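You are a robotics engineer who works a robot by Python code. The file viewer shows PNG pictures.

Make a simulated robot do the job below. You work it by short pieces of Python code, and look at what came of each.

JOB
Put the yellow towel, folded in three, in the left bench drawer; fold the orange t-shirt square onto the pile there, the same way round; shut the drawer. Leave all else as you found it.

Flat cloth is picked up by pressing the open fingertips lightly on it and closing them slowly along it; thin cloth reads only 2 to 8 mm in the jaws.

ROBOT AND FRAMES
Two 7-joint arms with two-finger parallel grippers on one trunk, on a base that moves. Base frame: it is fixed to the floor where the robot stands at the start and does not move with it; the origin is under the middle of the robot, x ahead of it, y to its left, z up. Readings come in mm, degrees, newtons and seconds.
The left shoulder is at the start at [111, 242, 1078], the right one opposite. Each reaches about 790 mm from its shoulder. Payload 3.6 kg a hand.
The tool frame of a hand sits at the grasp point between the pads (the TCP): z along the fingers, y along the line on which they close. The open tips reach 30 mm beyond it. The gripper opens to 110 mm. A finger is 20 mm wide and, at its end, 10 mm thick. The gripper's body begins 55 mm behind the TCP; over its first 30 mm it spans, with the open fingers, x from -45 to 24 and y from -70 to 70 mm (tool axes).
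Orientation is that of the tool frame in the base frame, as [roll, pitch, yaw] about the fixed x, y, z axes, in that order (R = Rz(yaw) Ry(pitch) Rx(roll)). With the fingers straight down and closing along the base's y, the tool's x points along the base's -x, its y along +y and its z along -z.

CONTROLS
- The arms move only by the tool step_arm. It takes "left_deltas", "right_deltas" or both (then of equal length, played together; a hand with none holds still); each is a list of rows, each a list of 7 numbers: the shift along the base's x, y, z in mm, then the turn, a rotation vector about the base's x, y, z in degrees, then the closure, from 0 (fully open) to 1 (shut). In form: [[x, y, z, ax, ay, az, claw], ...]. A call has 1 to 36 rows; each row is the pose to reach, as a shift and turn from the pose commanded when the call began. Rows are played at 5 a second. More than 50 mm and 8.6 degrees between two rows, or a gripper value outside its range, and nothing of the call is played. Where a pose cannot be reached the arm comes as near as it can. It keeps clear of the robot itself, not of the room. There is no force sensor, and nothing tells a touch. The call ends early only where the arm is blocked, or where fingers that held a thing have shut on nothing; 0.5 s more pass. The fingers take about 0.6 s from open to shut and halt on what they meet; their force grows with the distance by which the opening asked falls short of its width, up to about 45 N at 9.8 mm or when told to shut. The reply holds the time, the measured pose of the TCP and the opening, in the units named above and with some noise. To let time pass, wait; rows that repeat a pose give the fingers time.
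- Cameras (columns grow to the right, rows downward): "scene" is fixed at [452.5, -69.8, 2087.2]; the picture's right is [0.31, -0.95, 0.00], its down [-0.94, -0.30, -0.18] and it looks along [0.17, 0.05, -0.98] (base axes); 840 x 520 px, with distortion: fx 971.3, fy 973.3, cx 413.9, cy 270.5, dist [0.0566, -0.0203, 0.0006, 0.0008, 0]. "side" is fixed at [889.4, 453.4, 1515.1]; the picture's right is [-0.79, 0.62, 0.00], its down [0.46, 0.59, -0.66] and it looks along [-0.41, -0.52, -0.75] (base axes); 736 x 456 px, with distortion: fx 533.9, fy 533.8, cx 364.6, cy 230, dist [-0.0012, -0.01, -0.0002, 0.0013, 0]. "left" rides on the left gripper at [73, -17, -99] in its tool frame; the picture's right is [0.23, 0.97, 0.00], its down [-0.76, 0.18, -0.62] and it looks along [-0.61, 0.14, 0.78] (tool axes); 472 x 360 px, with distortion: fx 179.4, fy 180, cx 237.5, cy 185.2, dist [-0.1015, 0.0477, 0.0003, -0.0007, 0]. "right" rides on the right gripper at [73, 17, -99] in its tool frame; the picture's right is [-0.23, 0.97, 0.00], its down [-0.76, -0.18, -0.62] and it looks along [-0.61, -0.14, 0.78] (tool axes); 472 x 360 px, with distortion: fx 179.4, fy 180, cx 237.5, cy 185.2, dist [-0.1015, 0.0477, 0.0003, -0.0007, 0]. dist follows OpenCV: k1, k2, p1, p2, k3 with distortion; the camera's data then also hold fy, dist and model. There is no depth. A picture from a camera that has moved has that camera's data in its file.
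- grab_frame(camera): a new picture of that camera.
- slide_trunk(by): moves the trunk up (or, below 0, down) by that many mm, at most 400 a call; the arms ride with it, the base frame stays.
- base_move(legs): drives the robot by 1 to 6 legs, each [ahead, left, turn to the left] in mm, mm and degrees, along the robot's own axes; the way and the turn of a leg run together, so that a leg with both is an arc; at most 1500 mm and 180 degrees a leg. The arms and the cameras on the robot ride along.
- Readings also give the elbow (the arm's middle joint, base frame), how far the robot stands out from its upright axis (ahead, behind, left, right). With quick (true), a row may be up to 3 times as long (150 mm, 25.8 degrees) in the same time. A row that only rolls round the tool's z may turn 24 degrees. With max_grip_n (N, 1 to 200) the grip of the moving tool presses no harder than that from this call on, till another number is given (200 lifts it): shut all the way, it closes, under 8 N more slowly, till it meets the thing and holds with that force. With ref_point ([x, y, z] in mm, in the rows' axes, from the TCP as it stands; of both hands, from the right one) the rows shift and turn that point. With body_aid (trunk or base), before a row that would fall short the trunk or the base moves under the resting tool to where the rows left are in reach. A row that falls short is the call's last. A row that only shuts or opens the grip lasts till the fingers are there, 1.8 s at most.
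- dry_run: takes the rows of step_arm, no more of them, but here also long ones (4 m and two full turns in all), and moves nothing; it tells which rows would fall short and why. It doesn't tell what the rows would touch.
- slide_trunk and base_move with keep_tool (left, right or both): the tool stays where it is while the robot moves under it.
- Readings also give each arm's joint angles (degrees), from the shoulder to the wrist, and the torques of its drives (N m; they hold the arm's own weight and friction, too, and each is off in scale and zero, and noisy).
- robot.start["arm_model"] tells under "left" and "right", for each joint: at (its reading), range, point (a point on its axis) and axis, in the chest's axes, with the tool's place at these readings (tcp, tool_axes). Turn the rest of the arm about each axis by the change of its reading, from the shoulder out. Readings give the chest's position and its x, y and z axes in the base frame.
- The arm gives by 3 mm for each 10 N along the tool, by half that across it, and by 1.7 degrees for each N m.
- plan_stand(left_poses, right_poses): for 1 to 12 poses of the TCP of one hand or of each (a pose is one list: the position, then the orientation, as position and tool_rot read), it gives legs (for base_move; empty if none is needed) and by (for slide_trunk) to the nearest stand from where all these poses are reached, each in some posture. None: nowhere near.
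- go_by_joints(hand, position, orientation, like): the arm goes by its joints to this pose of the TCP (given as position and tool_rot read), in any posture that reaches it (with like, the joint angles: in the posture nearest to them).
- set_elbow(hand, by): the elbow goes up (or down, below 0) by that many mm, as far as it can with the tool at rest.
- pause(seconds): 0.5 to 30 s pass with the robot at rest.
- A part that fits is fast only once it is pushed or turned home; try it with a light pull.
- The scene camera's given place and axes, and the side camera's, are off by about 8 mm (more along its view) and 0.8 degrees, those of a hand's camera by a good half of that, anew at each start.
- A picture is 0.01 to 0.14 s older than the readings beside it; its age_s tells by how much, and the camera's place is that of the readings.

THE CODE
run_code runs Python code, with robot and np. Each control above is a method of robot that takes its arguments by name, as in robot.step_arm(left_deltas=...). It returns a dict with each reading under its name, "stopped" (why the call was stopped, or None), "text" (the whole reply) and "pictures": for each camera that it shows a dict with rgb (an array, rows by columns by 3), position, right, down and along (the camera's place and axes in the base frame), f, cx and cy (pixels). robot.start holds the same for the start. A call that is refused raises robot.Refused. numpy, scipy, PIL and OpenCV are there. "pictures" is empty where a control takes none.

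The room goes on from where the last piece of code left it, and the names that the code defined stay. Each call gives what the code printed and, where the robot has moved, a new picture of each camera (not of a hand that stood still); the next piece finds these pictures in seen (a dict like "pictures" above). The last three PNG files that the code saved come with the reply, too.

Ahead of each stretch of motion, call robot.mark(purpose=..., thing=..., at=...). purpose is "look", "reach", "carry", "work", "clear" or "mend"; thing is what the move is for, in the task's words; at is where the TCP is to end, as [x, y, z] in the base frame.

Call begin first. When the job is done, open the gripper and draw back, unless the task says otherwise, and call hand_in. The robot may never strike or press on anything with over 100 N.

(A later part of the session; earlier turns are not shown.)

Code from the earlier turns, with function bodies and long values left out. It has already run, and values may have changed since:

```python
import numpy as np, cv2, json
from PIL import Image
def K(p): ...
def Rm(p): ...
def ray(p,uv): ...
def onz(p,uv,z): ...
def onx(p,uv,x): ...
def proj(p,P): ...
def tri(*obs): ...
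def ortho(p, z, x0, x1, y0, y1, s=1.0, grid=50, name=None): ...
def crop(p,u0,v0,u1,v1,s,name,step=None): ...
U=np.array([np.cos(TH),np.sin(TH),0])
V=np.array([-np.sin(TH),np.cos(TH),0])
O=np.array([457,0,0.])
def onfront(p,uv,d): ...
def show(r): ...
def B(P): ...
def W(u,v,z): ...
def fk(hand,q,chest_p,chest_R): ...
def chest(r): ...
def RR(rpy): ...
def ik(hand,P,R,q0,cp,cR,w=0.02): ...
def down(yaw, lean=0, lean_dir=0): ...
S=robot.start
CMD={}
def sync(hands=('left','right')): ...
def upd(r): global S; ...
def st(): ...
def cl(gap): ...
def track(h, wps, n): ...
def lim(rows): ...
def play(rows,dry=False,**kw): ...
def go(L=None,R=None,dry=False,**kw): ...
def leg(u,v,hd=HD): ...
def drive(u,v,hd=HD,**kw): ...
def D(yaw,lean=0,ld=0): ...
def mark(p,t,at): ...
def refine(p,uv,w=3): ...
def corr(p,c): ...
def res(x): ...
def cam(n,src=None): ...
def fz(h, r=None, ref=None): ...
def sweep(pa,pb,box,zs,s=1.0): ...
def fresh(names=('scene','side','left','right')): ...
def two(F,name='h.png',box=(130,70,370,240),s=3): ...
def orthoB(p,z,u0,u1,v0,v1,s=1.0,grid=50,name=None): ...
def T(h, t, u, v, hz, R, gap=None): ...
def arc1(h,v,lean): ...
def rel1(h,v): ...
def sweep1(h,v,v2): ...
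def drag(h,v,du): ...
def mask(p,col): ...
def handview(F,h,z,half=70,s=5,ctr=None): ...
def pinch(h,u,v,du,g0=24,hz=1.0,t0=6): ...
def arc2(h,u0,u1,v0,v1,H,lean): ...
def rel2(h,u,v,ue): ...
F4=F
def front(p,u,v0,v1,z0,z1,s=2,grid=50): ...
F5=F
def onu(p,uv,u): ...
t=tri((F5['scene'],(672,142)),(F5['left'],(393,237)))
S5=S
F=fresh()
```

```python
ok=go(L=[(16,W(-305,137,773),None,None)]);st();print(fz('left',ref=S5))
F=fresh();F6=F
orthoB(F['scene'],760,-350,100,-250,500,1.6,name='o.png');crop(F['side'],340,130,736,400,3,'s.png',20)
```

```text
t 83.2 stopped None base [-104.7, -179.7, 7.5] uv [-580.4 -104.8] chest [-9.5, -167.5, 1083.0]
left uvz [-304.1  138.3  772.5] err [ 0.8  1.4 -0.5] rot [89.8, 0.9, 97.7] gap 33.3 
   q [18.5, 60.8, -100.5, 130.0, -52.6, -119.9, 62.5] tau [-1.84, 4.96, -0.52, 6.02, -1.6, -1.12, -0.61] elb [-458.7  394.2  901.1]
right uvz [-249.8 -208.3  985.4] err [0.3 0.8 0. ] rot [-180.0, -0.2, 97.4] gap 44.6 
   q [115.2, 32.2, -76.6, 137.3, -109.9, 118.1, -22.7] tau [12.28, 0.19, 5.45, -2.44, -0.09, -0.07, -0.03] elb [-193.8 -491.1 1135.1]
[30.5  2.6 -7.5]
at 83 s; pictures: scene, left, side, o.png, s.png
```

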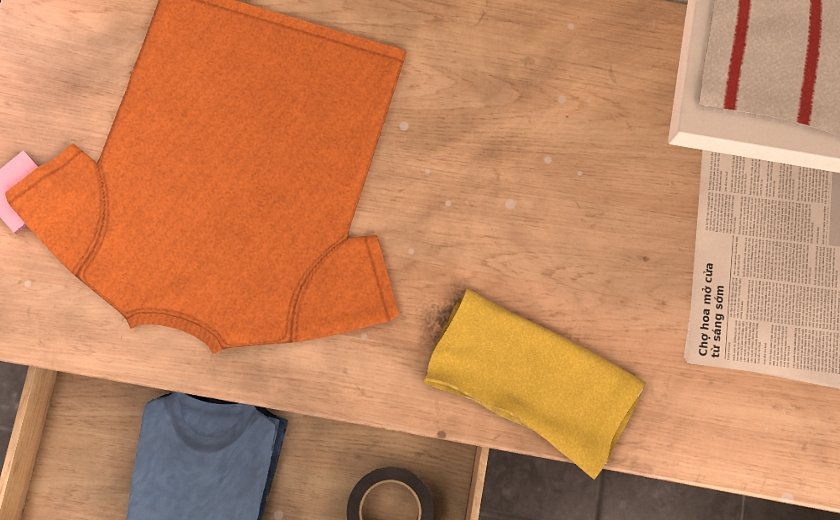

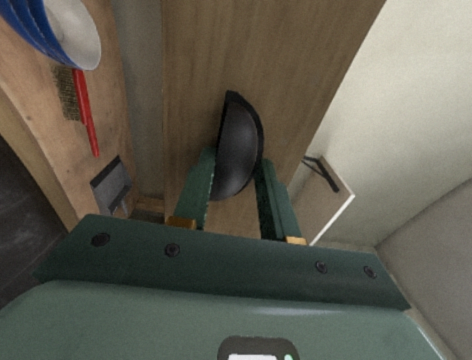

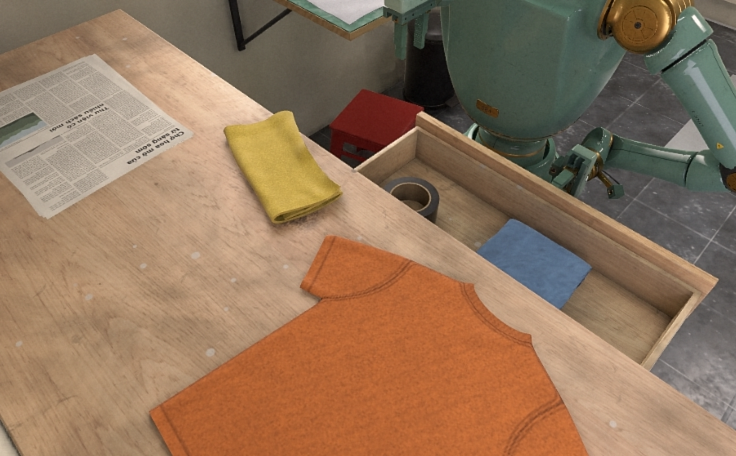

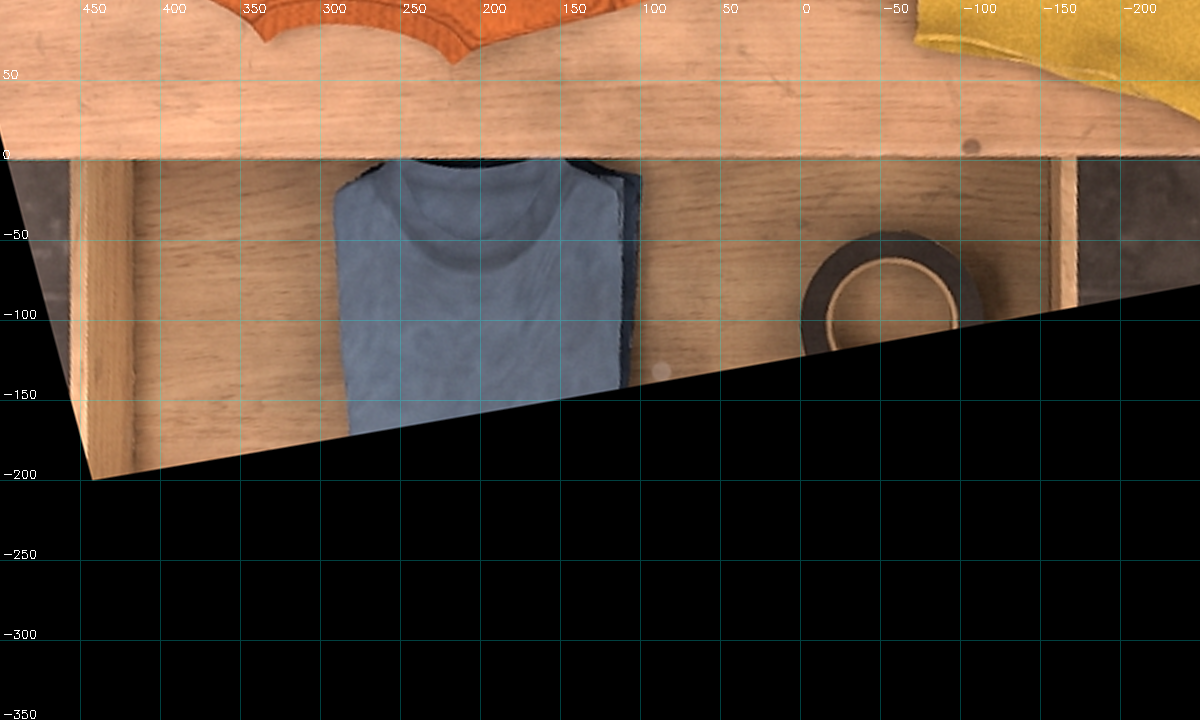

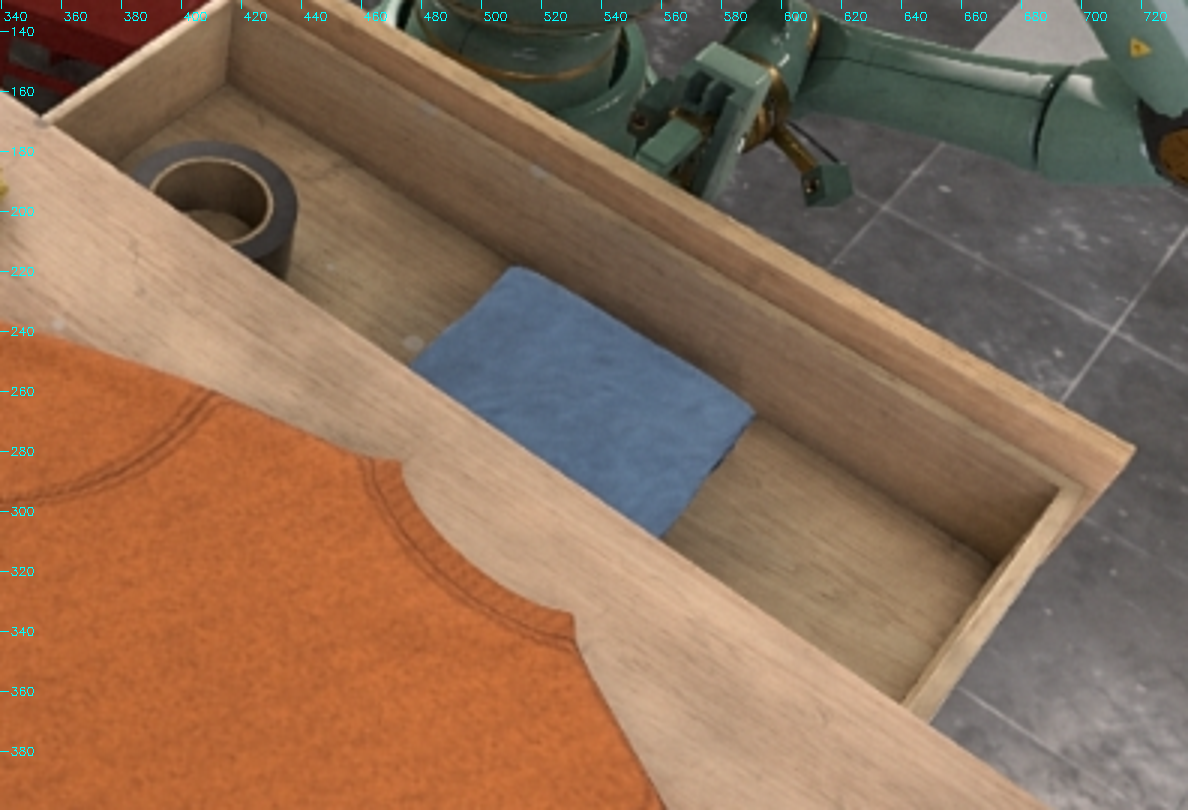

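```python
go(L=[(6,W(-375,138,773),None,None)],dry=True)
for u in(-323,-341,-359):
    ok=go(L=[(3,W(u,138,773),None,None)])
    e=(np.array(S['left_position'])-CMD['left'][0])@U;print(u,round(e,1),S['left_finger_gap'],S['left_joint torques'])
    if not ok or e>3.5: break
st()
F=fresh();F6=F
orthoB(F['scene'],750,-250,100,-250,500,1.6,name='o.png');crop(F['side'],340,80,736,400,3,'s.png',20)
```

```text
DRY {'left': (16.9, 0.0)} every row is in reach
-323 0.5 33.3 [-1.33, 5.66, -0.55, 5.95, -1.22, -1.33, -0.73]
-341 0.8 33.3 [-3.09, 5.6, -1.03, 5.71, -1.3, -1.31, -0.72]
-359 1.1 33.3 [-3.6, 5.62, -1.63, 5.29, -1.51, -1.36, -0.77]
t 86.0 stopped None base [-104.7, -179.8, 7.5] uv [-580.4 -104.9] chest [-9.5, -167.8, 1083.0]
left uvz [-357.9  139.   772.3] err [ 0.9  1.1 -0.7] rot [89.9, 0.9, 97.7] gap 33.3 
   q [9.6, 59.9, -101.6, 127.8, -57.3, -126.5, 66.3] tau [-3.6, 5.62, -1.63, 5.29, -1.51, -1.36, -0.77] elb [-487.3  390.8  898.2]
right uvz [-249.8 -208.7  985.1] err [ 0.4  0.4 -0.3] rot [-180.0, -0.2, 97.4] gap 44.6 
   q [115.2, 32.2, -76.6, 137.2, -109.9, 118.1, -22.7] tau [12.1, 0.68, 5.45, -2.23, -0.09, -0.07, -0.02] elb [-193.8 -491.1 1135.1]
at 86 s; pictures: scene, left, side, o.png, s.png
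```

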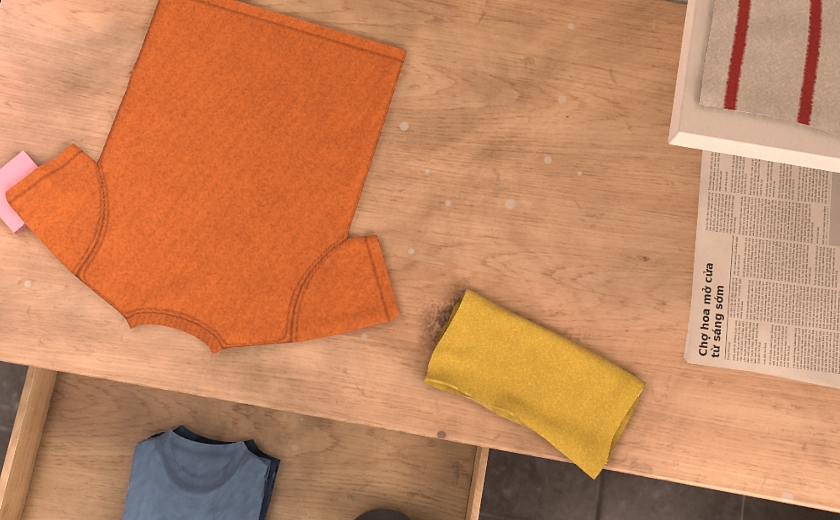

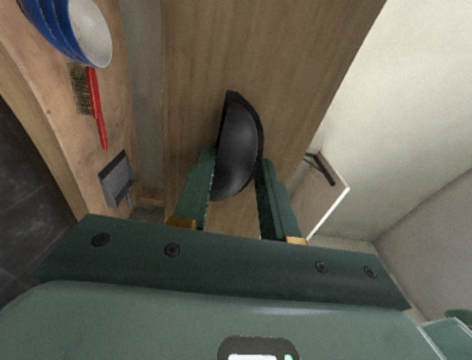

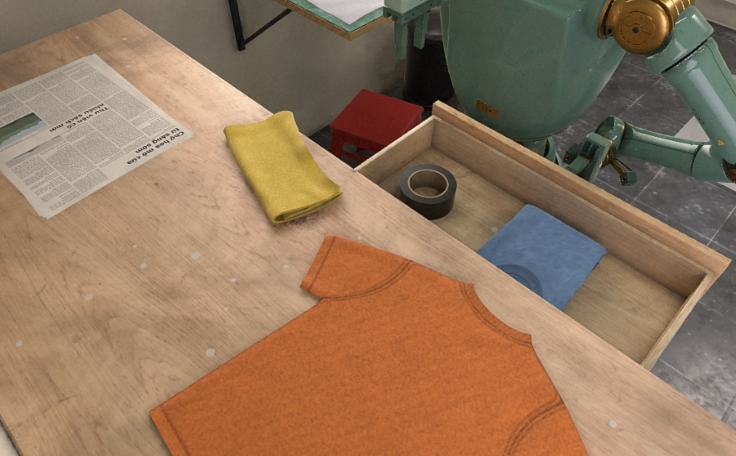

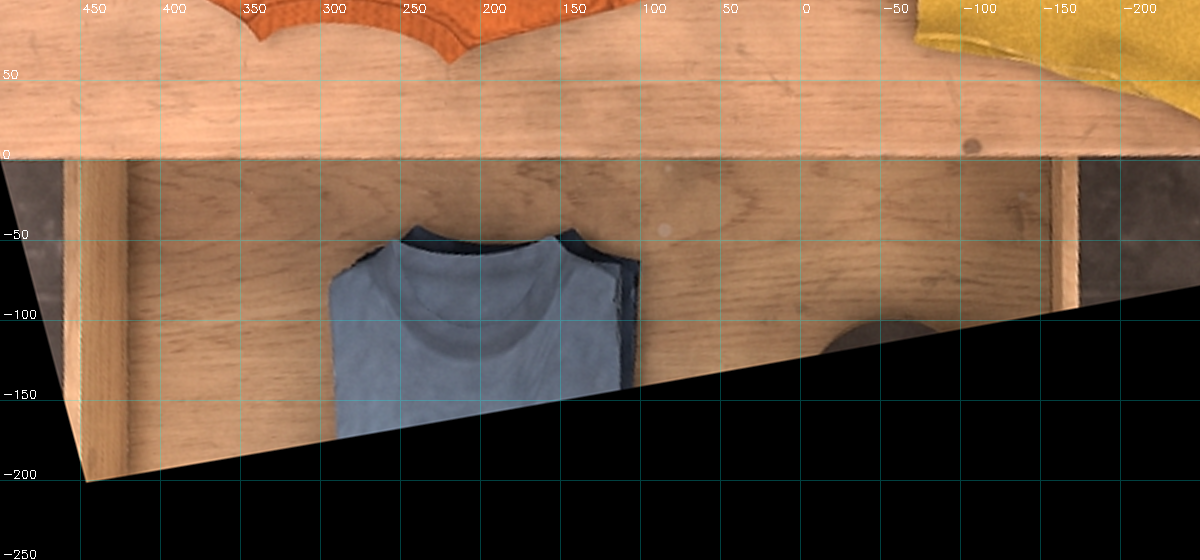

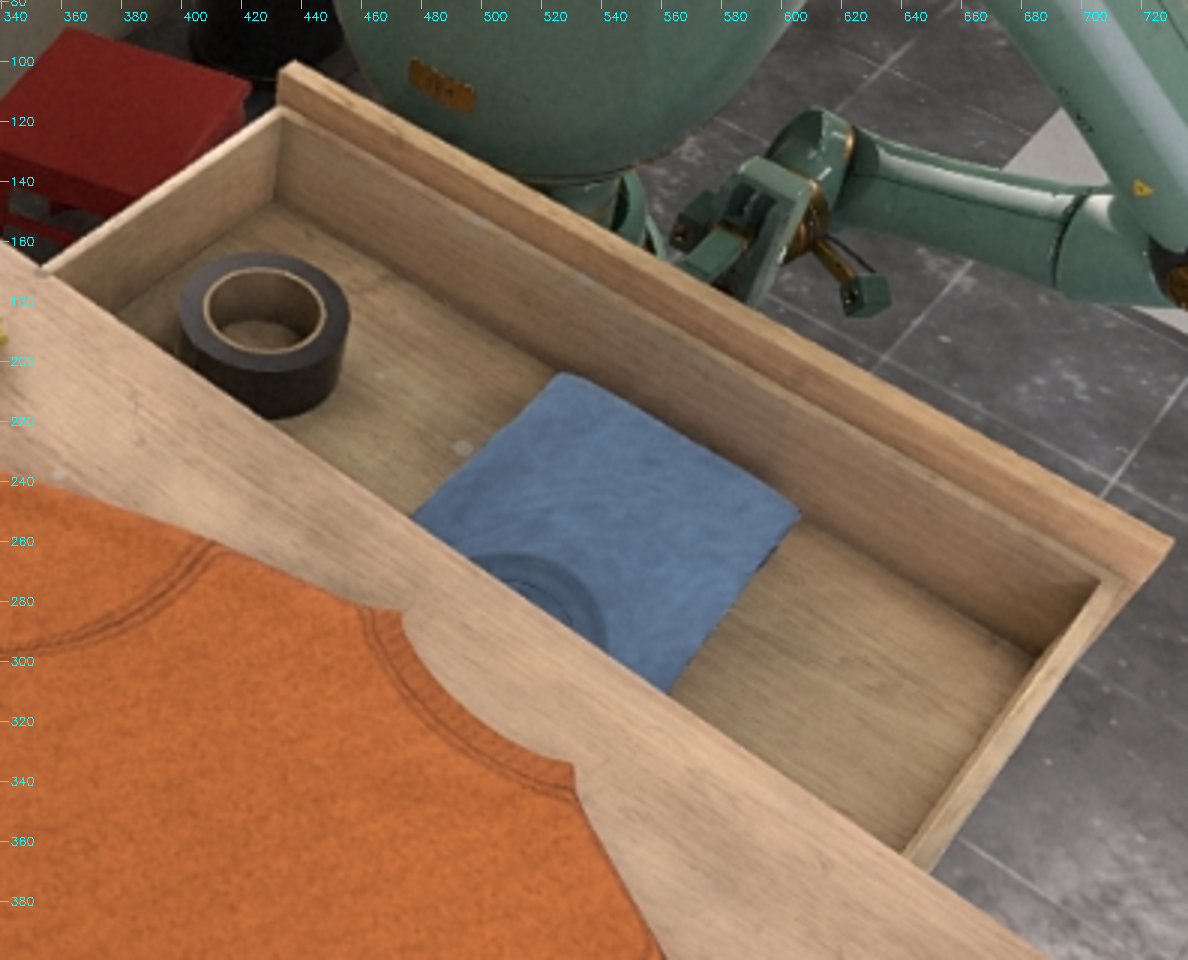

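```python
SC,SD=F['scene'],F['side']
t=tri((SC,(277.5,515.5)),(SD,(477,244)));print('floor spot',B(t[0]),t[1])
t=tri((SC,(390.5,512)),(SD,(410.3,196.3)));print('tape top centre (earlier)',B(t[0]),t[1])
print('front top corners',onu(SD,[(438.3,100),(731,260)],-326))
for z in(722,728,734): print(z,B(onz(SD,[(685,300),(431.7,146.7),(640,360)],z)).tolist(),B(onz(SC,[(57,372),(25,519),(474,446)],z)).tolist())
for z in(795,805,815): print(z,B(onz(SD,[(706.7,273.3),(434,120),(641,363)],z)).tolist(),B(onz(SC,[(38,368),(480,447)],z)).tolist())
for z in(740,750,760): print(z,B(onz(SD,[(528.3,204.3),(606.7,250.7),(563,310),(478,251)],z)).tolist(),B(onz(SC,[(135,442),(124,519),(266,460),(258,519),(172,432),(243,442)],z)).tolist())
Image.fromarray(np.vstack([orthoB(SC,750,-200,20,50,480,3),orthoB(SD,750,-330,-60,50,480,3)])).save('o.png')
crop(SC,410,270,670,490,4,'t.png',20);crop(SD,210,100,360,235,7,'s.png',10)
```

```text
floor spot [[-135.    89.7  723.2]] [2.3, 2.3]
tape top centre (earlier) [[-101.7  -58.6  771.6]] [0.1, 0.1]
front top corners [[-326.  -180.   823.1]
 [-326.   443.5  818.6]]
722 [[-289.3, 426.4, 722.0], [-295.1, -160.1, 722.0], [-122.6, 423.3, 722.0]] [[-0.8, 431.0, 722.0], [-199.0, 424.2, 722.0], [1.5, -155.2, 722.0]]
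728 [[-283.4, 426.1, 728.0], [-289.2, -155.8, 728.0], [-118.0, 423.1, 728.0]] [[-0.9, 428.8, 728.0], [-198.2, 422.1, 728.0], [1.5, -154.8, 728.0]]
734 [[-277.5, 425.9, 734.0], [-283.3, -151.6, 734.0], [-113.4, 422.9, 734.0]] [[-0.9, 426.6, 734.0], [-197.3, 419.9, 734.0], [1.4, -154.5, 734.0]]
795 [[-295.8, 426.8, 795.0], [-295.4, -163.0, 795.0], [-62.7, 423.9, 795.0]] [[-0.7, 429.6, 795.0], [0.9, -158.5, 795.0]]
805 [[-284.9, 426.4, 805.0], [-284.5, -155.2, 805.0], [-55.0, 423.5, 805.0]] [[-0.8, 425.8, 805.0], [0.8, -157.8, 805.0]]
815 [[-274.0, 425.9, 815.0], [-273.5, -147.4, 815.0], [-47.3, 423.1, 815.0]] [[-0.9, 421.9, 815.0], [0.7, -157.1, 815.0]]
740 [[-276.8, 105.0, 740.0], [-277.2, 275.6, 740.0], [-105.2, 286.5, 740.0], [-107.9, 106.1, 740.0]] [[-74.2, 298.6, 740.0], [-174.4, 289.4, 740.0], [-66.8, 119.7, 740.0], [-143.8, 114.3, 740.0], [-52.6, 252.6, 740.0], [-48.9, 155.3, 740.0]]
750 [[-266.9, 108.7, 750.0], [-267.3, 277.1, 750.0], [-97.5, 287.9, 750.0], [-100.2, 109.9, 750.0]] [[-73.7, 295.8, 750.0], [-173.2, 286.8, 750.0], [-66.4, 118.3, 750.0], [-142.9, 112.9, 750.0], [-52.3, 250.2, 750.0], [-48.6, 153.6, 750.0]]
760 [[-257.0, 112.5, 760.0], [-257.4, 278.7, 760.0], [-89.8, 289.3, 760.0], [-92.5, 113.6, 760.0]] [[-73.3, 293.1, 760.0], [-172.0, 284.1, 760.0], [-66.0, 116.9, 760.0], [-141.9, 111.5, 760.0], [-52.0, 247.8, 760.0], [-48.4, 152.0, 760.0]]
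at 86 s; pictures: o.png, t.png, s.png
```

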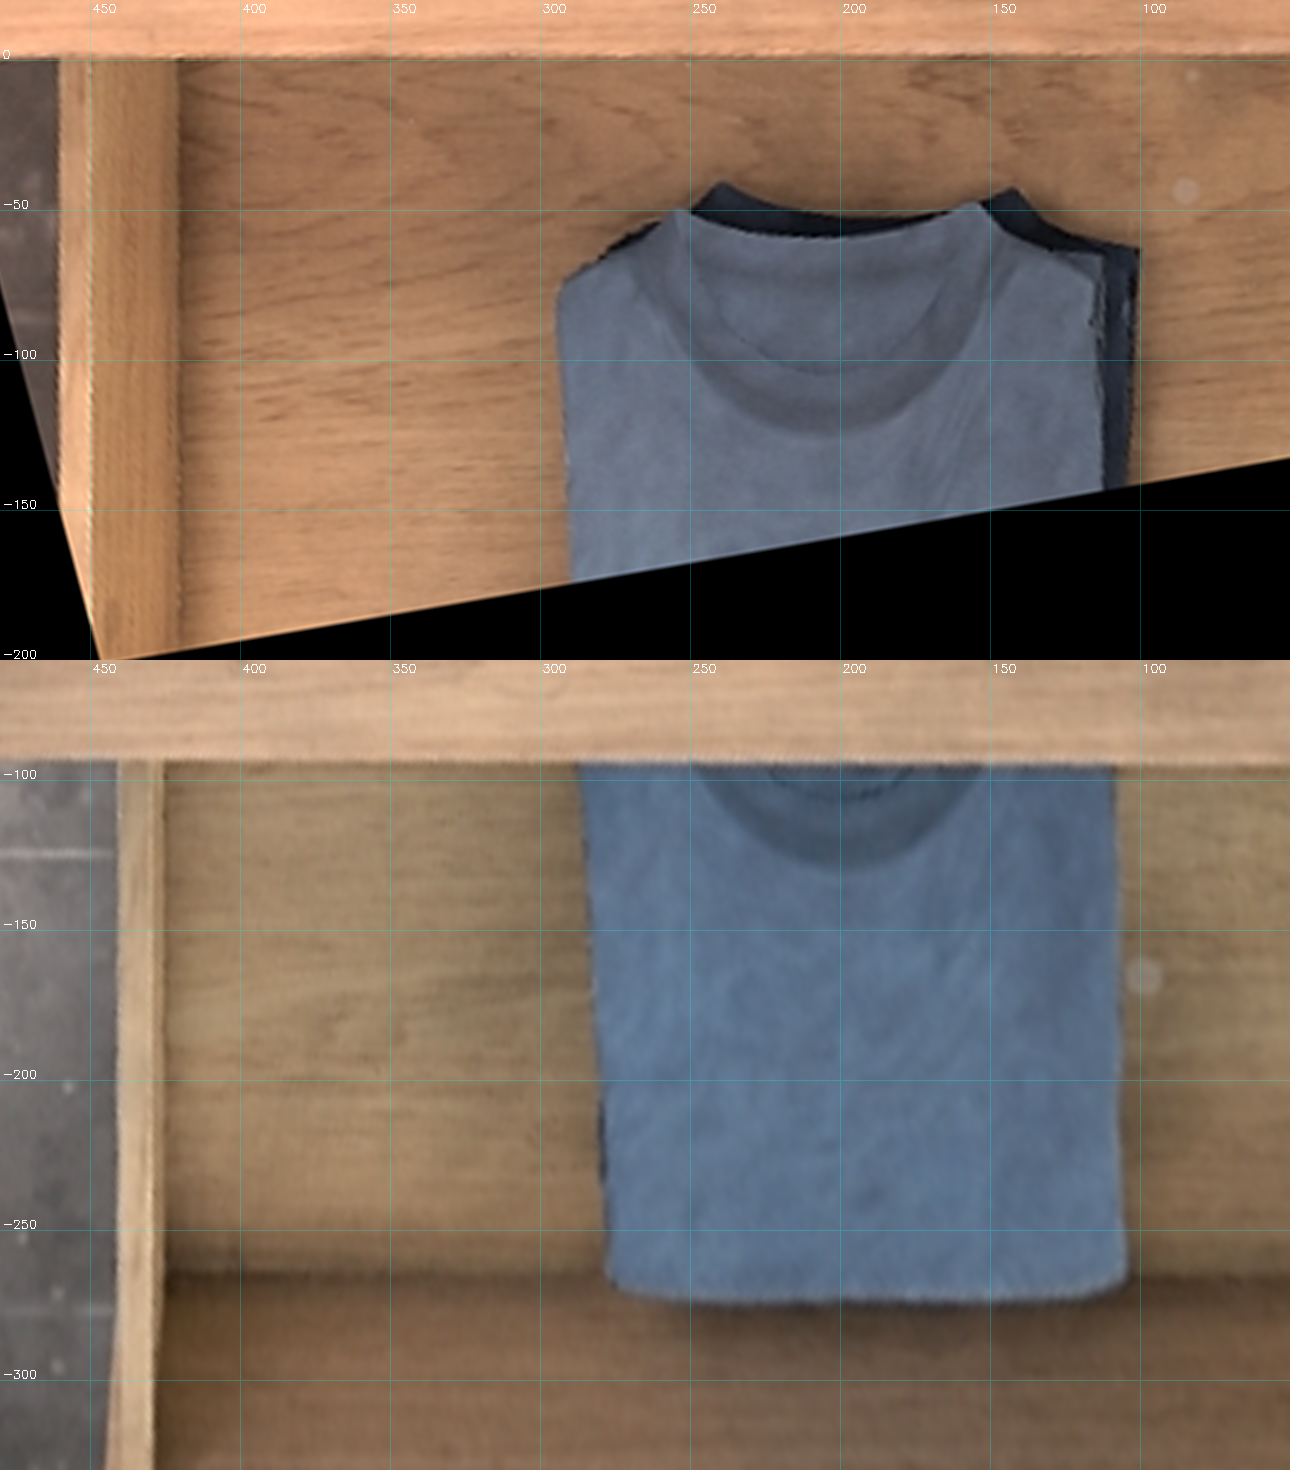

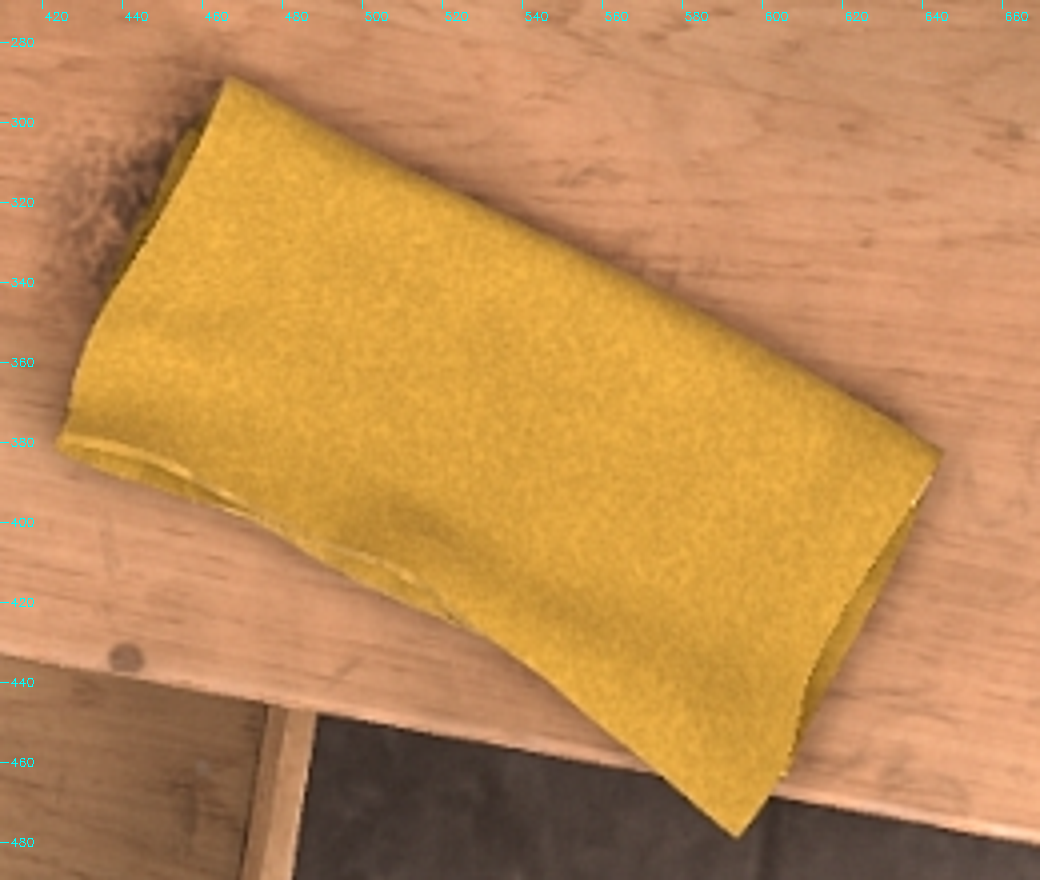

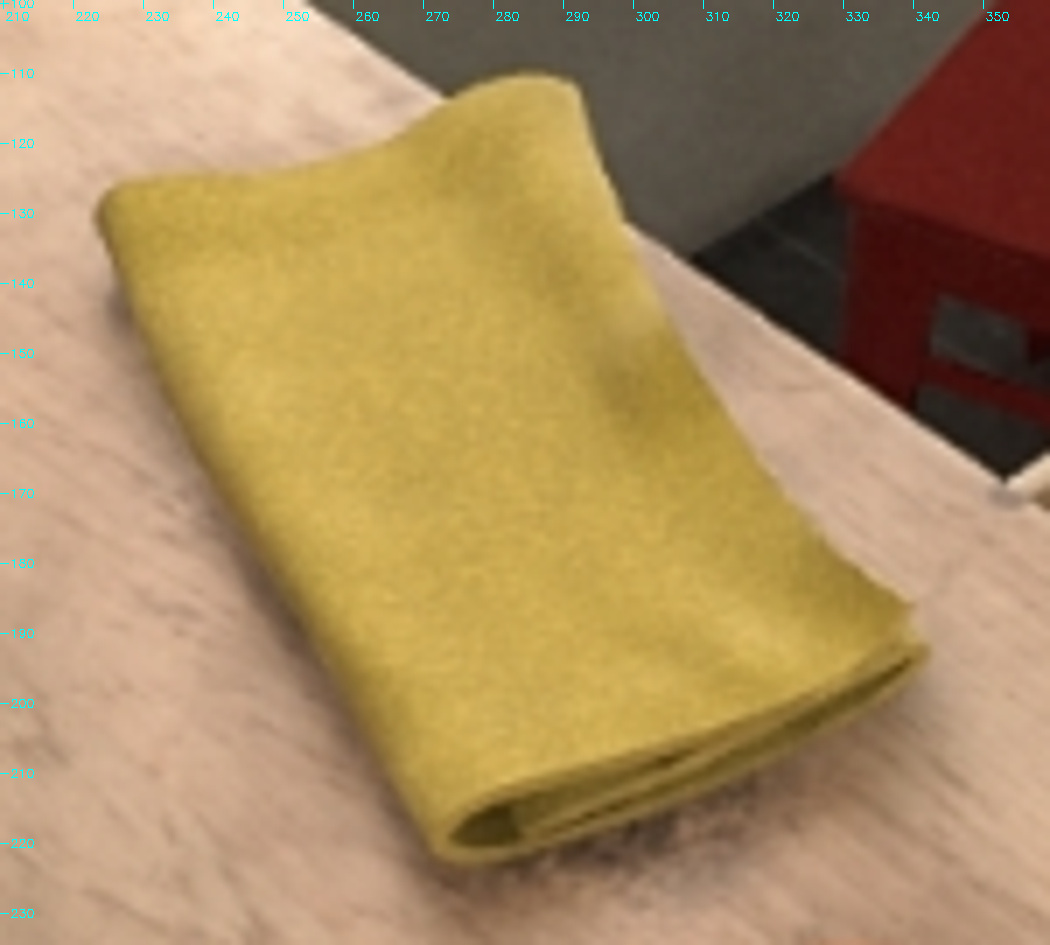

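```python
tw=B(onz(SC,[(466,289),(645,383),(605,464),(594,478),(424,380),(520,422)],891));print(tw)
t=tri((F4['left'],(132,143)),(F4['right'],(109,55)),(F4['side'],(487,108)));print('plate',B(t[0])-[-580.4,-104.9,0],t[1])
# chest outline seen by the side camera, cut with the plane through the axis square to the view
pts=[(443,10),(446,50),(455,90),(475,122),(520,140),(560,130),(590,100),(610,78),(470,135),(550,145),(452,155),(562,170)]
c=W(-580.4,-104.9,0);d=c-SD['position'];d[2]=0;d/=np.linalg.norm(d);sdv=np.array([-d[1],d[0],0])
for p in pts:
    r=ray(SD,p)[0];P=SD['position']+r*((c+U*50-SD['position'])@d)/(r@d);print(p,round((P-c)@sdv),round(P[2]))
# front outline from the hand cameras, cut with the robot's middle plane
for h,ps in(('left',[(60,22),(110,55),(130,85),(140,120),(138,160),(128,190)]),('right',[(105,25),(128,55),(140,90),(141,130),(133,180)])):
    for p in ps:
        r=ray(F4[h],p)[0];P=F4[h]['position']+r*((c-F4[h]['position'])@V)/(r@V);print(h,p,(B(P)[0]-[-580.4,-104.9,0]).round(0))
```

```text
[[ 186.4 -103.   891. ]
 [ 111.4 -336.5  891. ]
 [   7.3 -302.3  891. ]
 [ -11.3 -291.7  891. ]
 [  66.6  -71.4  891. ]
 [  37.8 -194.5  891. ]]
plate [[166.4   0.9 791. ]] [5.1, 3.2, 4.8]
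(443, 10) 218 947
(446, 50) 200 854
(455, 90) 165 754
(475, 122) 103 673
(520, 140) -16 648
(560, 130) -100 702
(590, 100) -141 797
(610, 78) -164 859
(470, 135) 109 630
(550, 145) -90 652
(452, 155) 147 551
(562, 170) -138 583
left (60, 22) [-996.    0. -685.]
left (110, 55) [-331.    0.  -40.]
left (130, 85) [-18.   0. 414.]
left (140, 120) [128.   0. 676.]
left (138, 160) [191.   0. 830.]
left (128, 190) [209.   0. 901.]
right (105, 25) [252.   0. 912.]
right (128, 55) [168.   0. 739.]
right (140, 90) [ 810.    0. 1954.]
right (141, 130) [ 441.    0. 1233.]
right (133, 180) [ 402.    0. 1146.]
at 86 s; pictures: none, as the robot has not moved
```

```python
mark('reach','yellow towel',W(70,-275,917))
h='right'
go(L=[(3,None,None,55),(8,W(-395,145,775),None,55)],R=[T(h,9,-50,-255,70,D(130),54),T(h,17,70,-275,32,D(162),54)]);st()
F=fresh();Image.fromarray(handview(F,'right',889,90,5)).save('o.png')
```

```text
t 89.7 stopped None base [-104.7, -179.8, 7.5] uv [-580.4 -104.9] chest [-9.6, -168.0, 1083.1]
left uvz [-394.7  145.5  775.2] err [0.2 0.5 0.2] rot [90.0, 0.2, 97.7] gap 55.4 
   q [3.2, 60.2, -101.6, 125.8, -59.8, -131.4, 69.7] tau [-3.6, 6.45, -1.55, 4.45, -0.76, -0.7, -0.12] elb [-507.1  392.5  903.1]
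right uvz [  69.8 -274.7  941.5] err [-0.2  0.3 -0.5] rot [179.9, -0.2, 169.4] gap 53.8 
   q [117.6, 21.3, -104.1, 62.3, -108.4, 105.8, -156.3] tau [19.58, 0.85, 6.26, -1.81, -0.11, -0.09, -0.01] elb [-171.4 -435.2 1138. ]
at 90 s; pictures: scene, right, left, side, o.png
```

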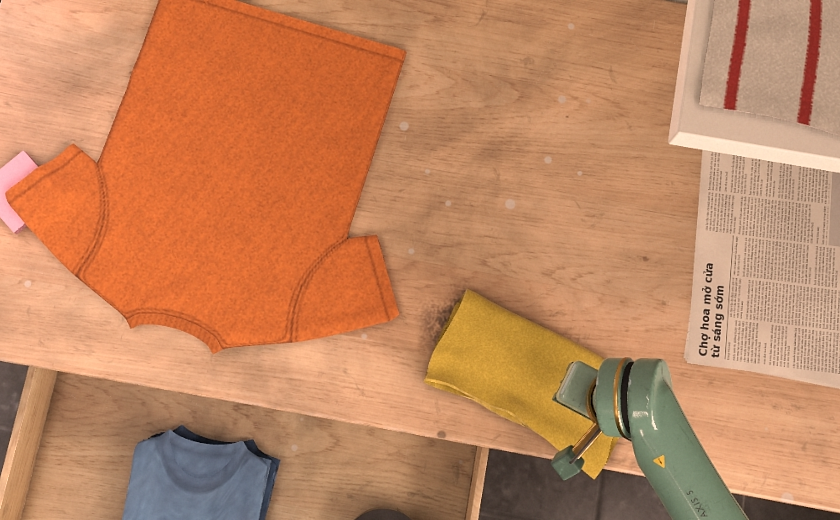

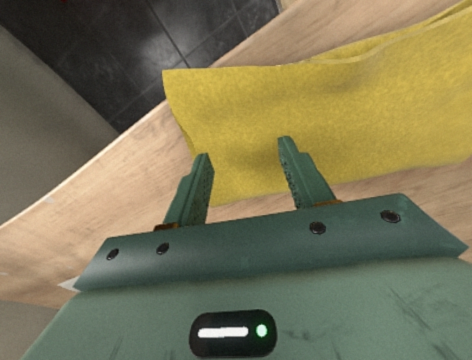

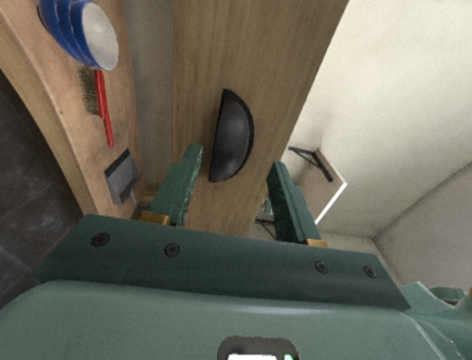

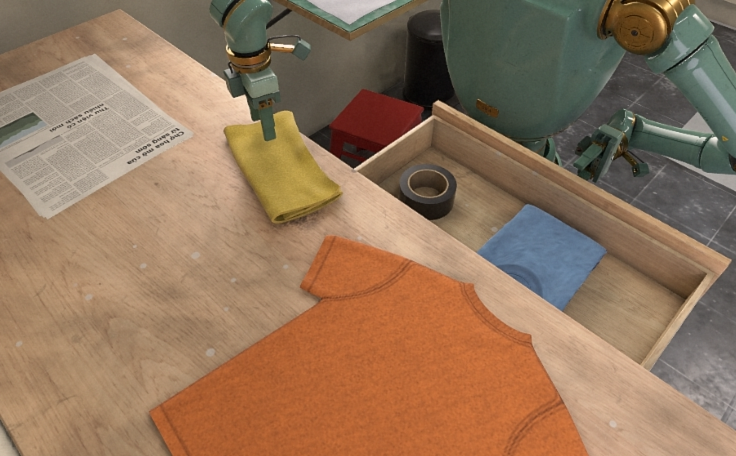

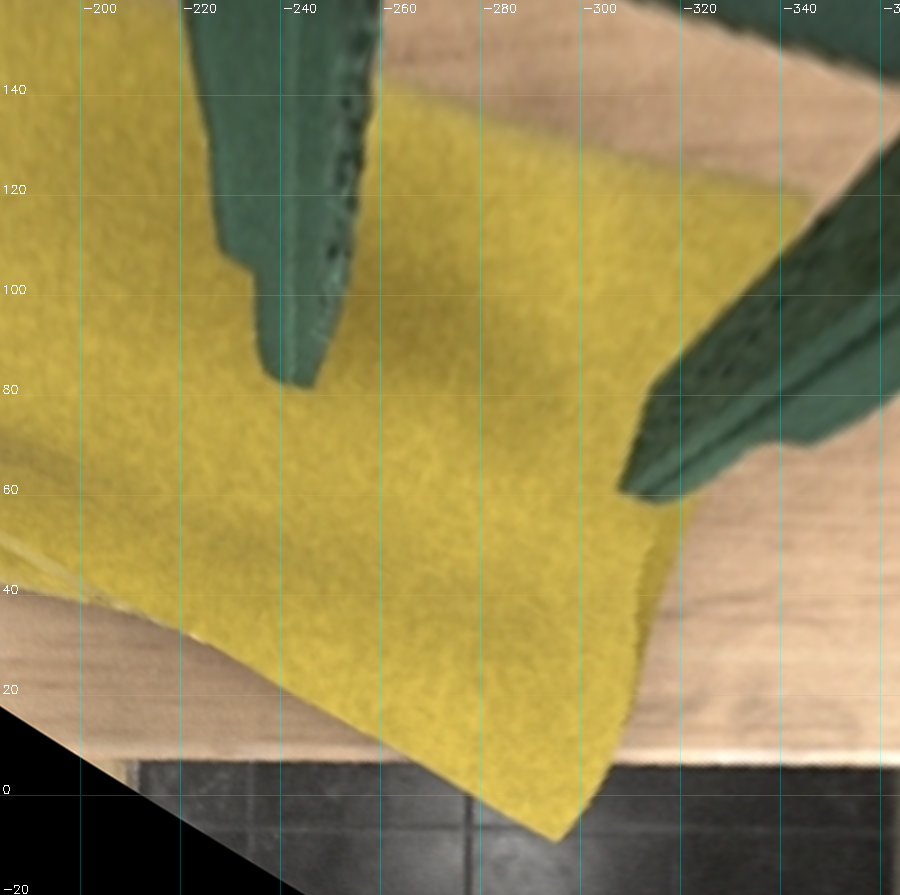

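```python
h='right';S6=S
dv=np.array([np.cos(np.radians(72)),np.sin(np.radians(72))])
go(R=[T(h,5,72,-277,7,D(162),54)]);print(B(S['right_position']),fz('right',ref=S6))
go(R=[T(h,9,72+9*dv[0],-277+9*dv[1],7,D(162),6),T(h,10,72+10*dv[0],-277+10*dv[1],7,D(162),0)]);st()
F=fresh();crop(F['right'],120,40,400,240,4,'h.png');crop(F['side'],200,60,360,235,6,'s.png')
```

```text
[[  71.5 -276.5  919.2]] [-0.9  1.1  4.7]
t 94.0 stopped None base [-104.7, -179.8, 7.5] uv [-580.4 -104.9] chest [-10.3, -168.5, 1083.3]
left uvz [-395.2  145.1  775.4] err [-0.3  0.1  0.4] rot [89.9, 0.2, 97.7] gap 55.4 
   q [3.2, 60.2, -101.6, 125.8, -59.8, -131.4, 69.7] tau [-3.57, 6.36, -1.54, 4.59, -0.71, -0.78, -0.15] elb [-507.1  392.5  903.1]
right uvz [  74.4 -268.7  920.2] err [-0.6 -1.3  3.2] rot [-179.9, 0.3, 169.2] gap 11.5 
   q [115.1, 19.9, -104.1, 61.0, -108.9, 103.2, -154.7] tau [16.99, -0.81, 4.93, -0.85, 0.2, -0.15, 0.0] elb [-167.3 -427.9 1125. ]
at 94 s; pictures: scene, right, side, h.png, s.png
```

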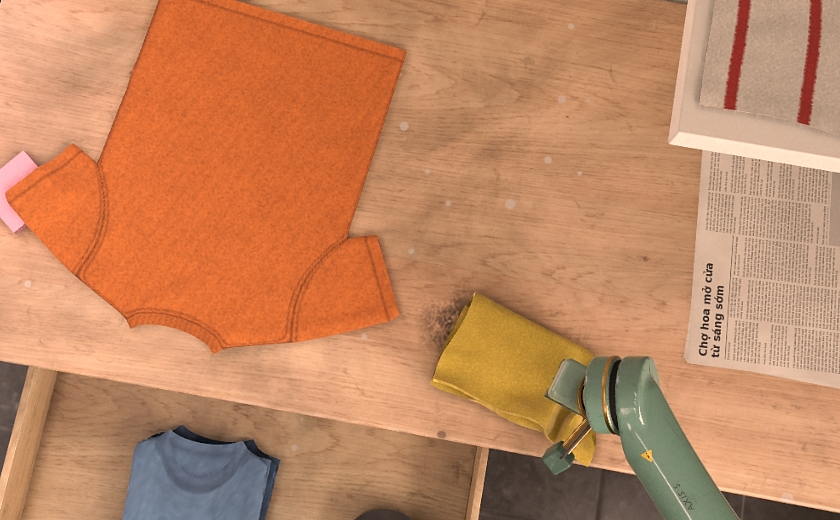

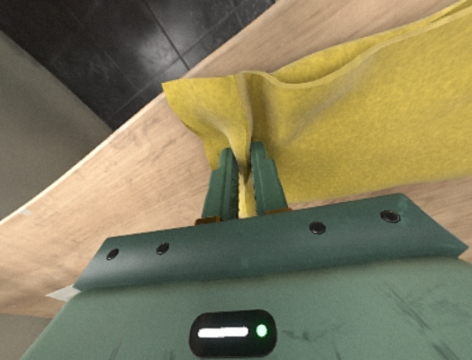

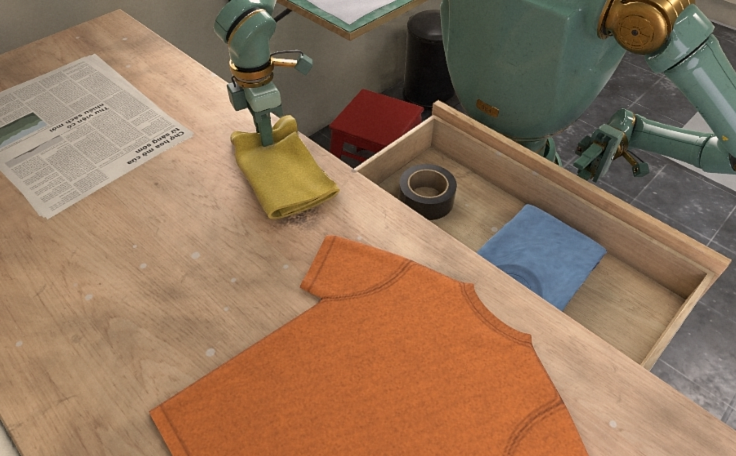

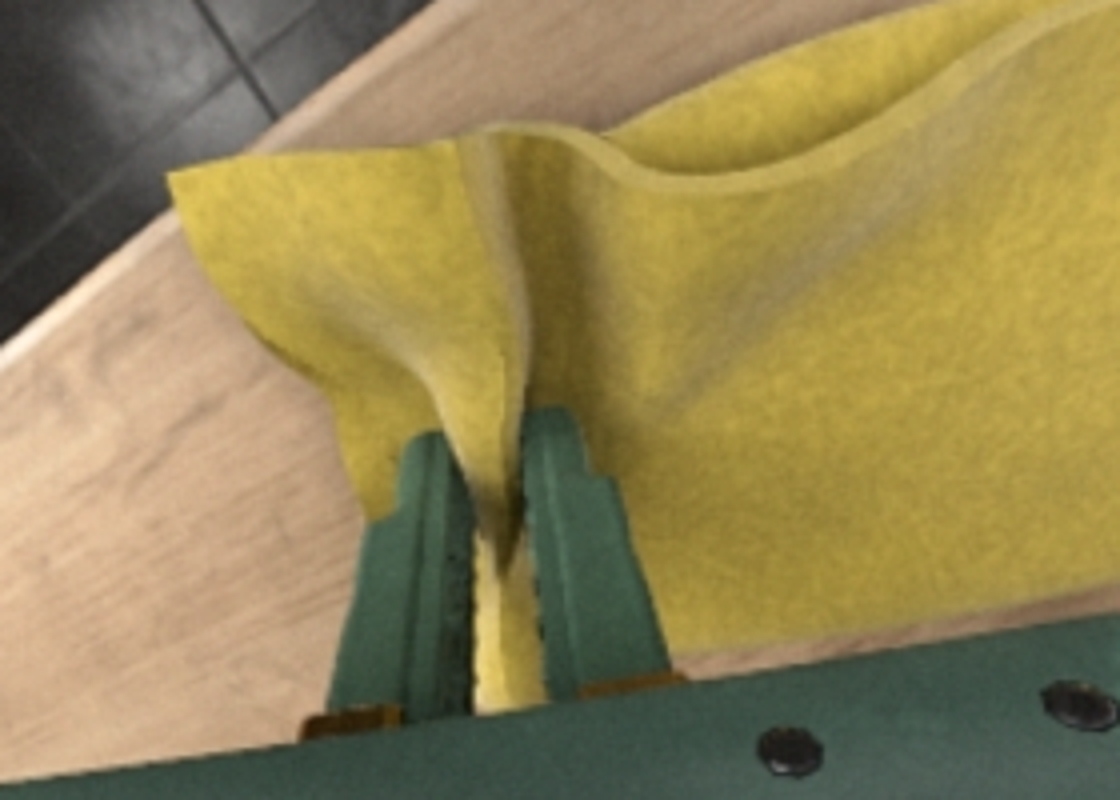

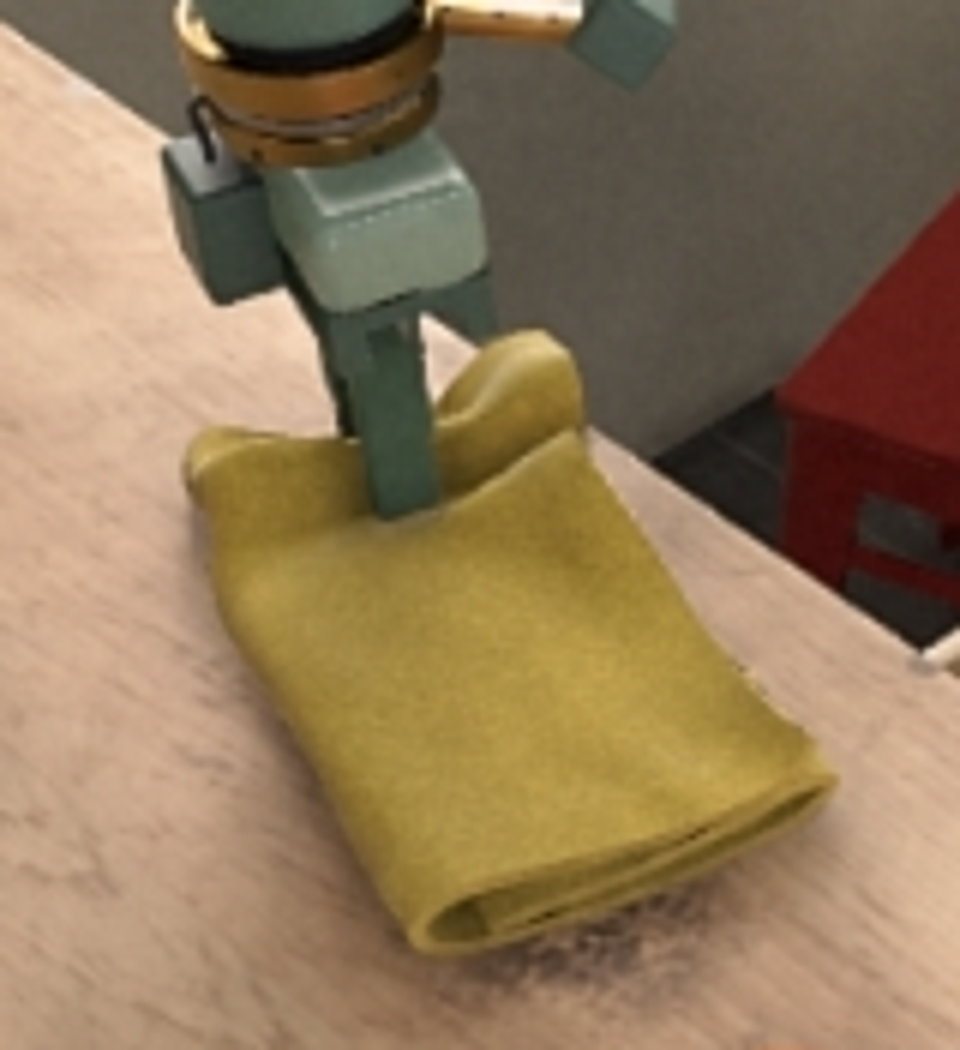

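```python
mark('carry','yellow towel',W(-235,358,765))
go(R=[T(h,8,70,-225,95,D(158))]);st()
F=fresh();crop(F['right'],120,40,400,240,4,'h.png');crop(F['side'],200,40,380,235,5,'s.png')
```

```text
t 96.2 stopped None base [-104.7, -179.8, 7.5] uv [-580.4 -104.9] chest [-9.7, -168.1, 1083.1]
left uvz [-394.7  145.2  775.3] err [0.2 0.2 0.3] rot [90.0, 0.2, 97.7] gap 55.4 
   q [3.2, 60.2, -101.6, 125.8, -59.8, -131.4, 69.7] tau [-3.52, 6.4, -1.57, 4.58, -0.72, -0.75, -0.19] elb [-507.1  392.5  903.1]
right uvz [  70.3 -224.9 1004.9] err [ 0.3  0.1 -0.1] rot [-179.9, 0.1, 165.7] gap 11.2 
   q [123.6, 12.1, -104.7, 53.5, -106.4, 113.4, -156.0] tau [19.51, 1.39, 5.38, -2.27, -0.05, -0.04, 0.14] elb [-169.9 -386.1 1171.1]
at 96 s; pictures: scene, right, side, h.png, s.png
```

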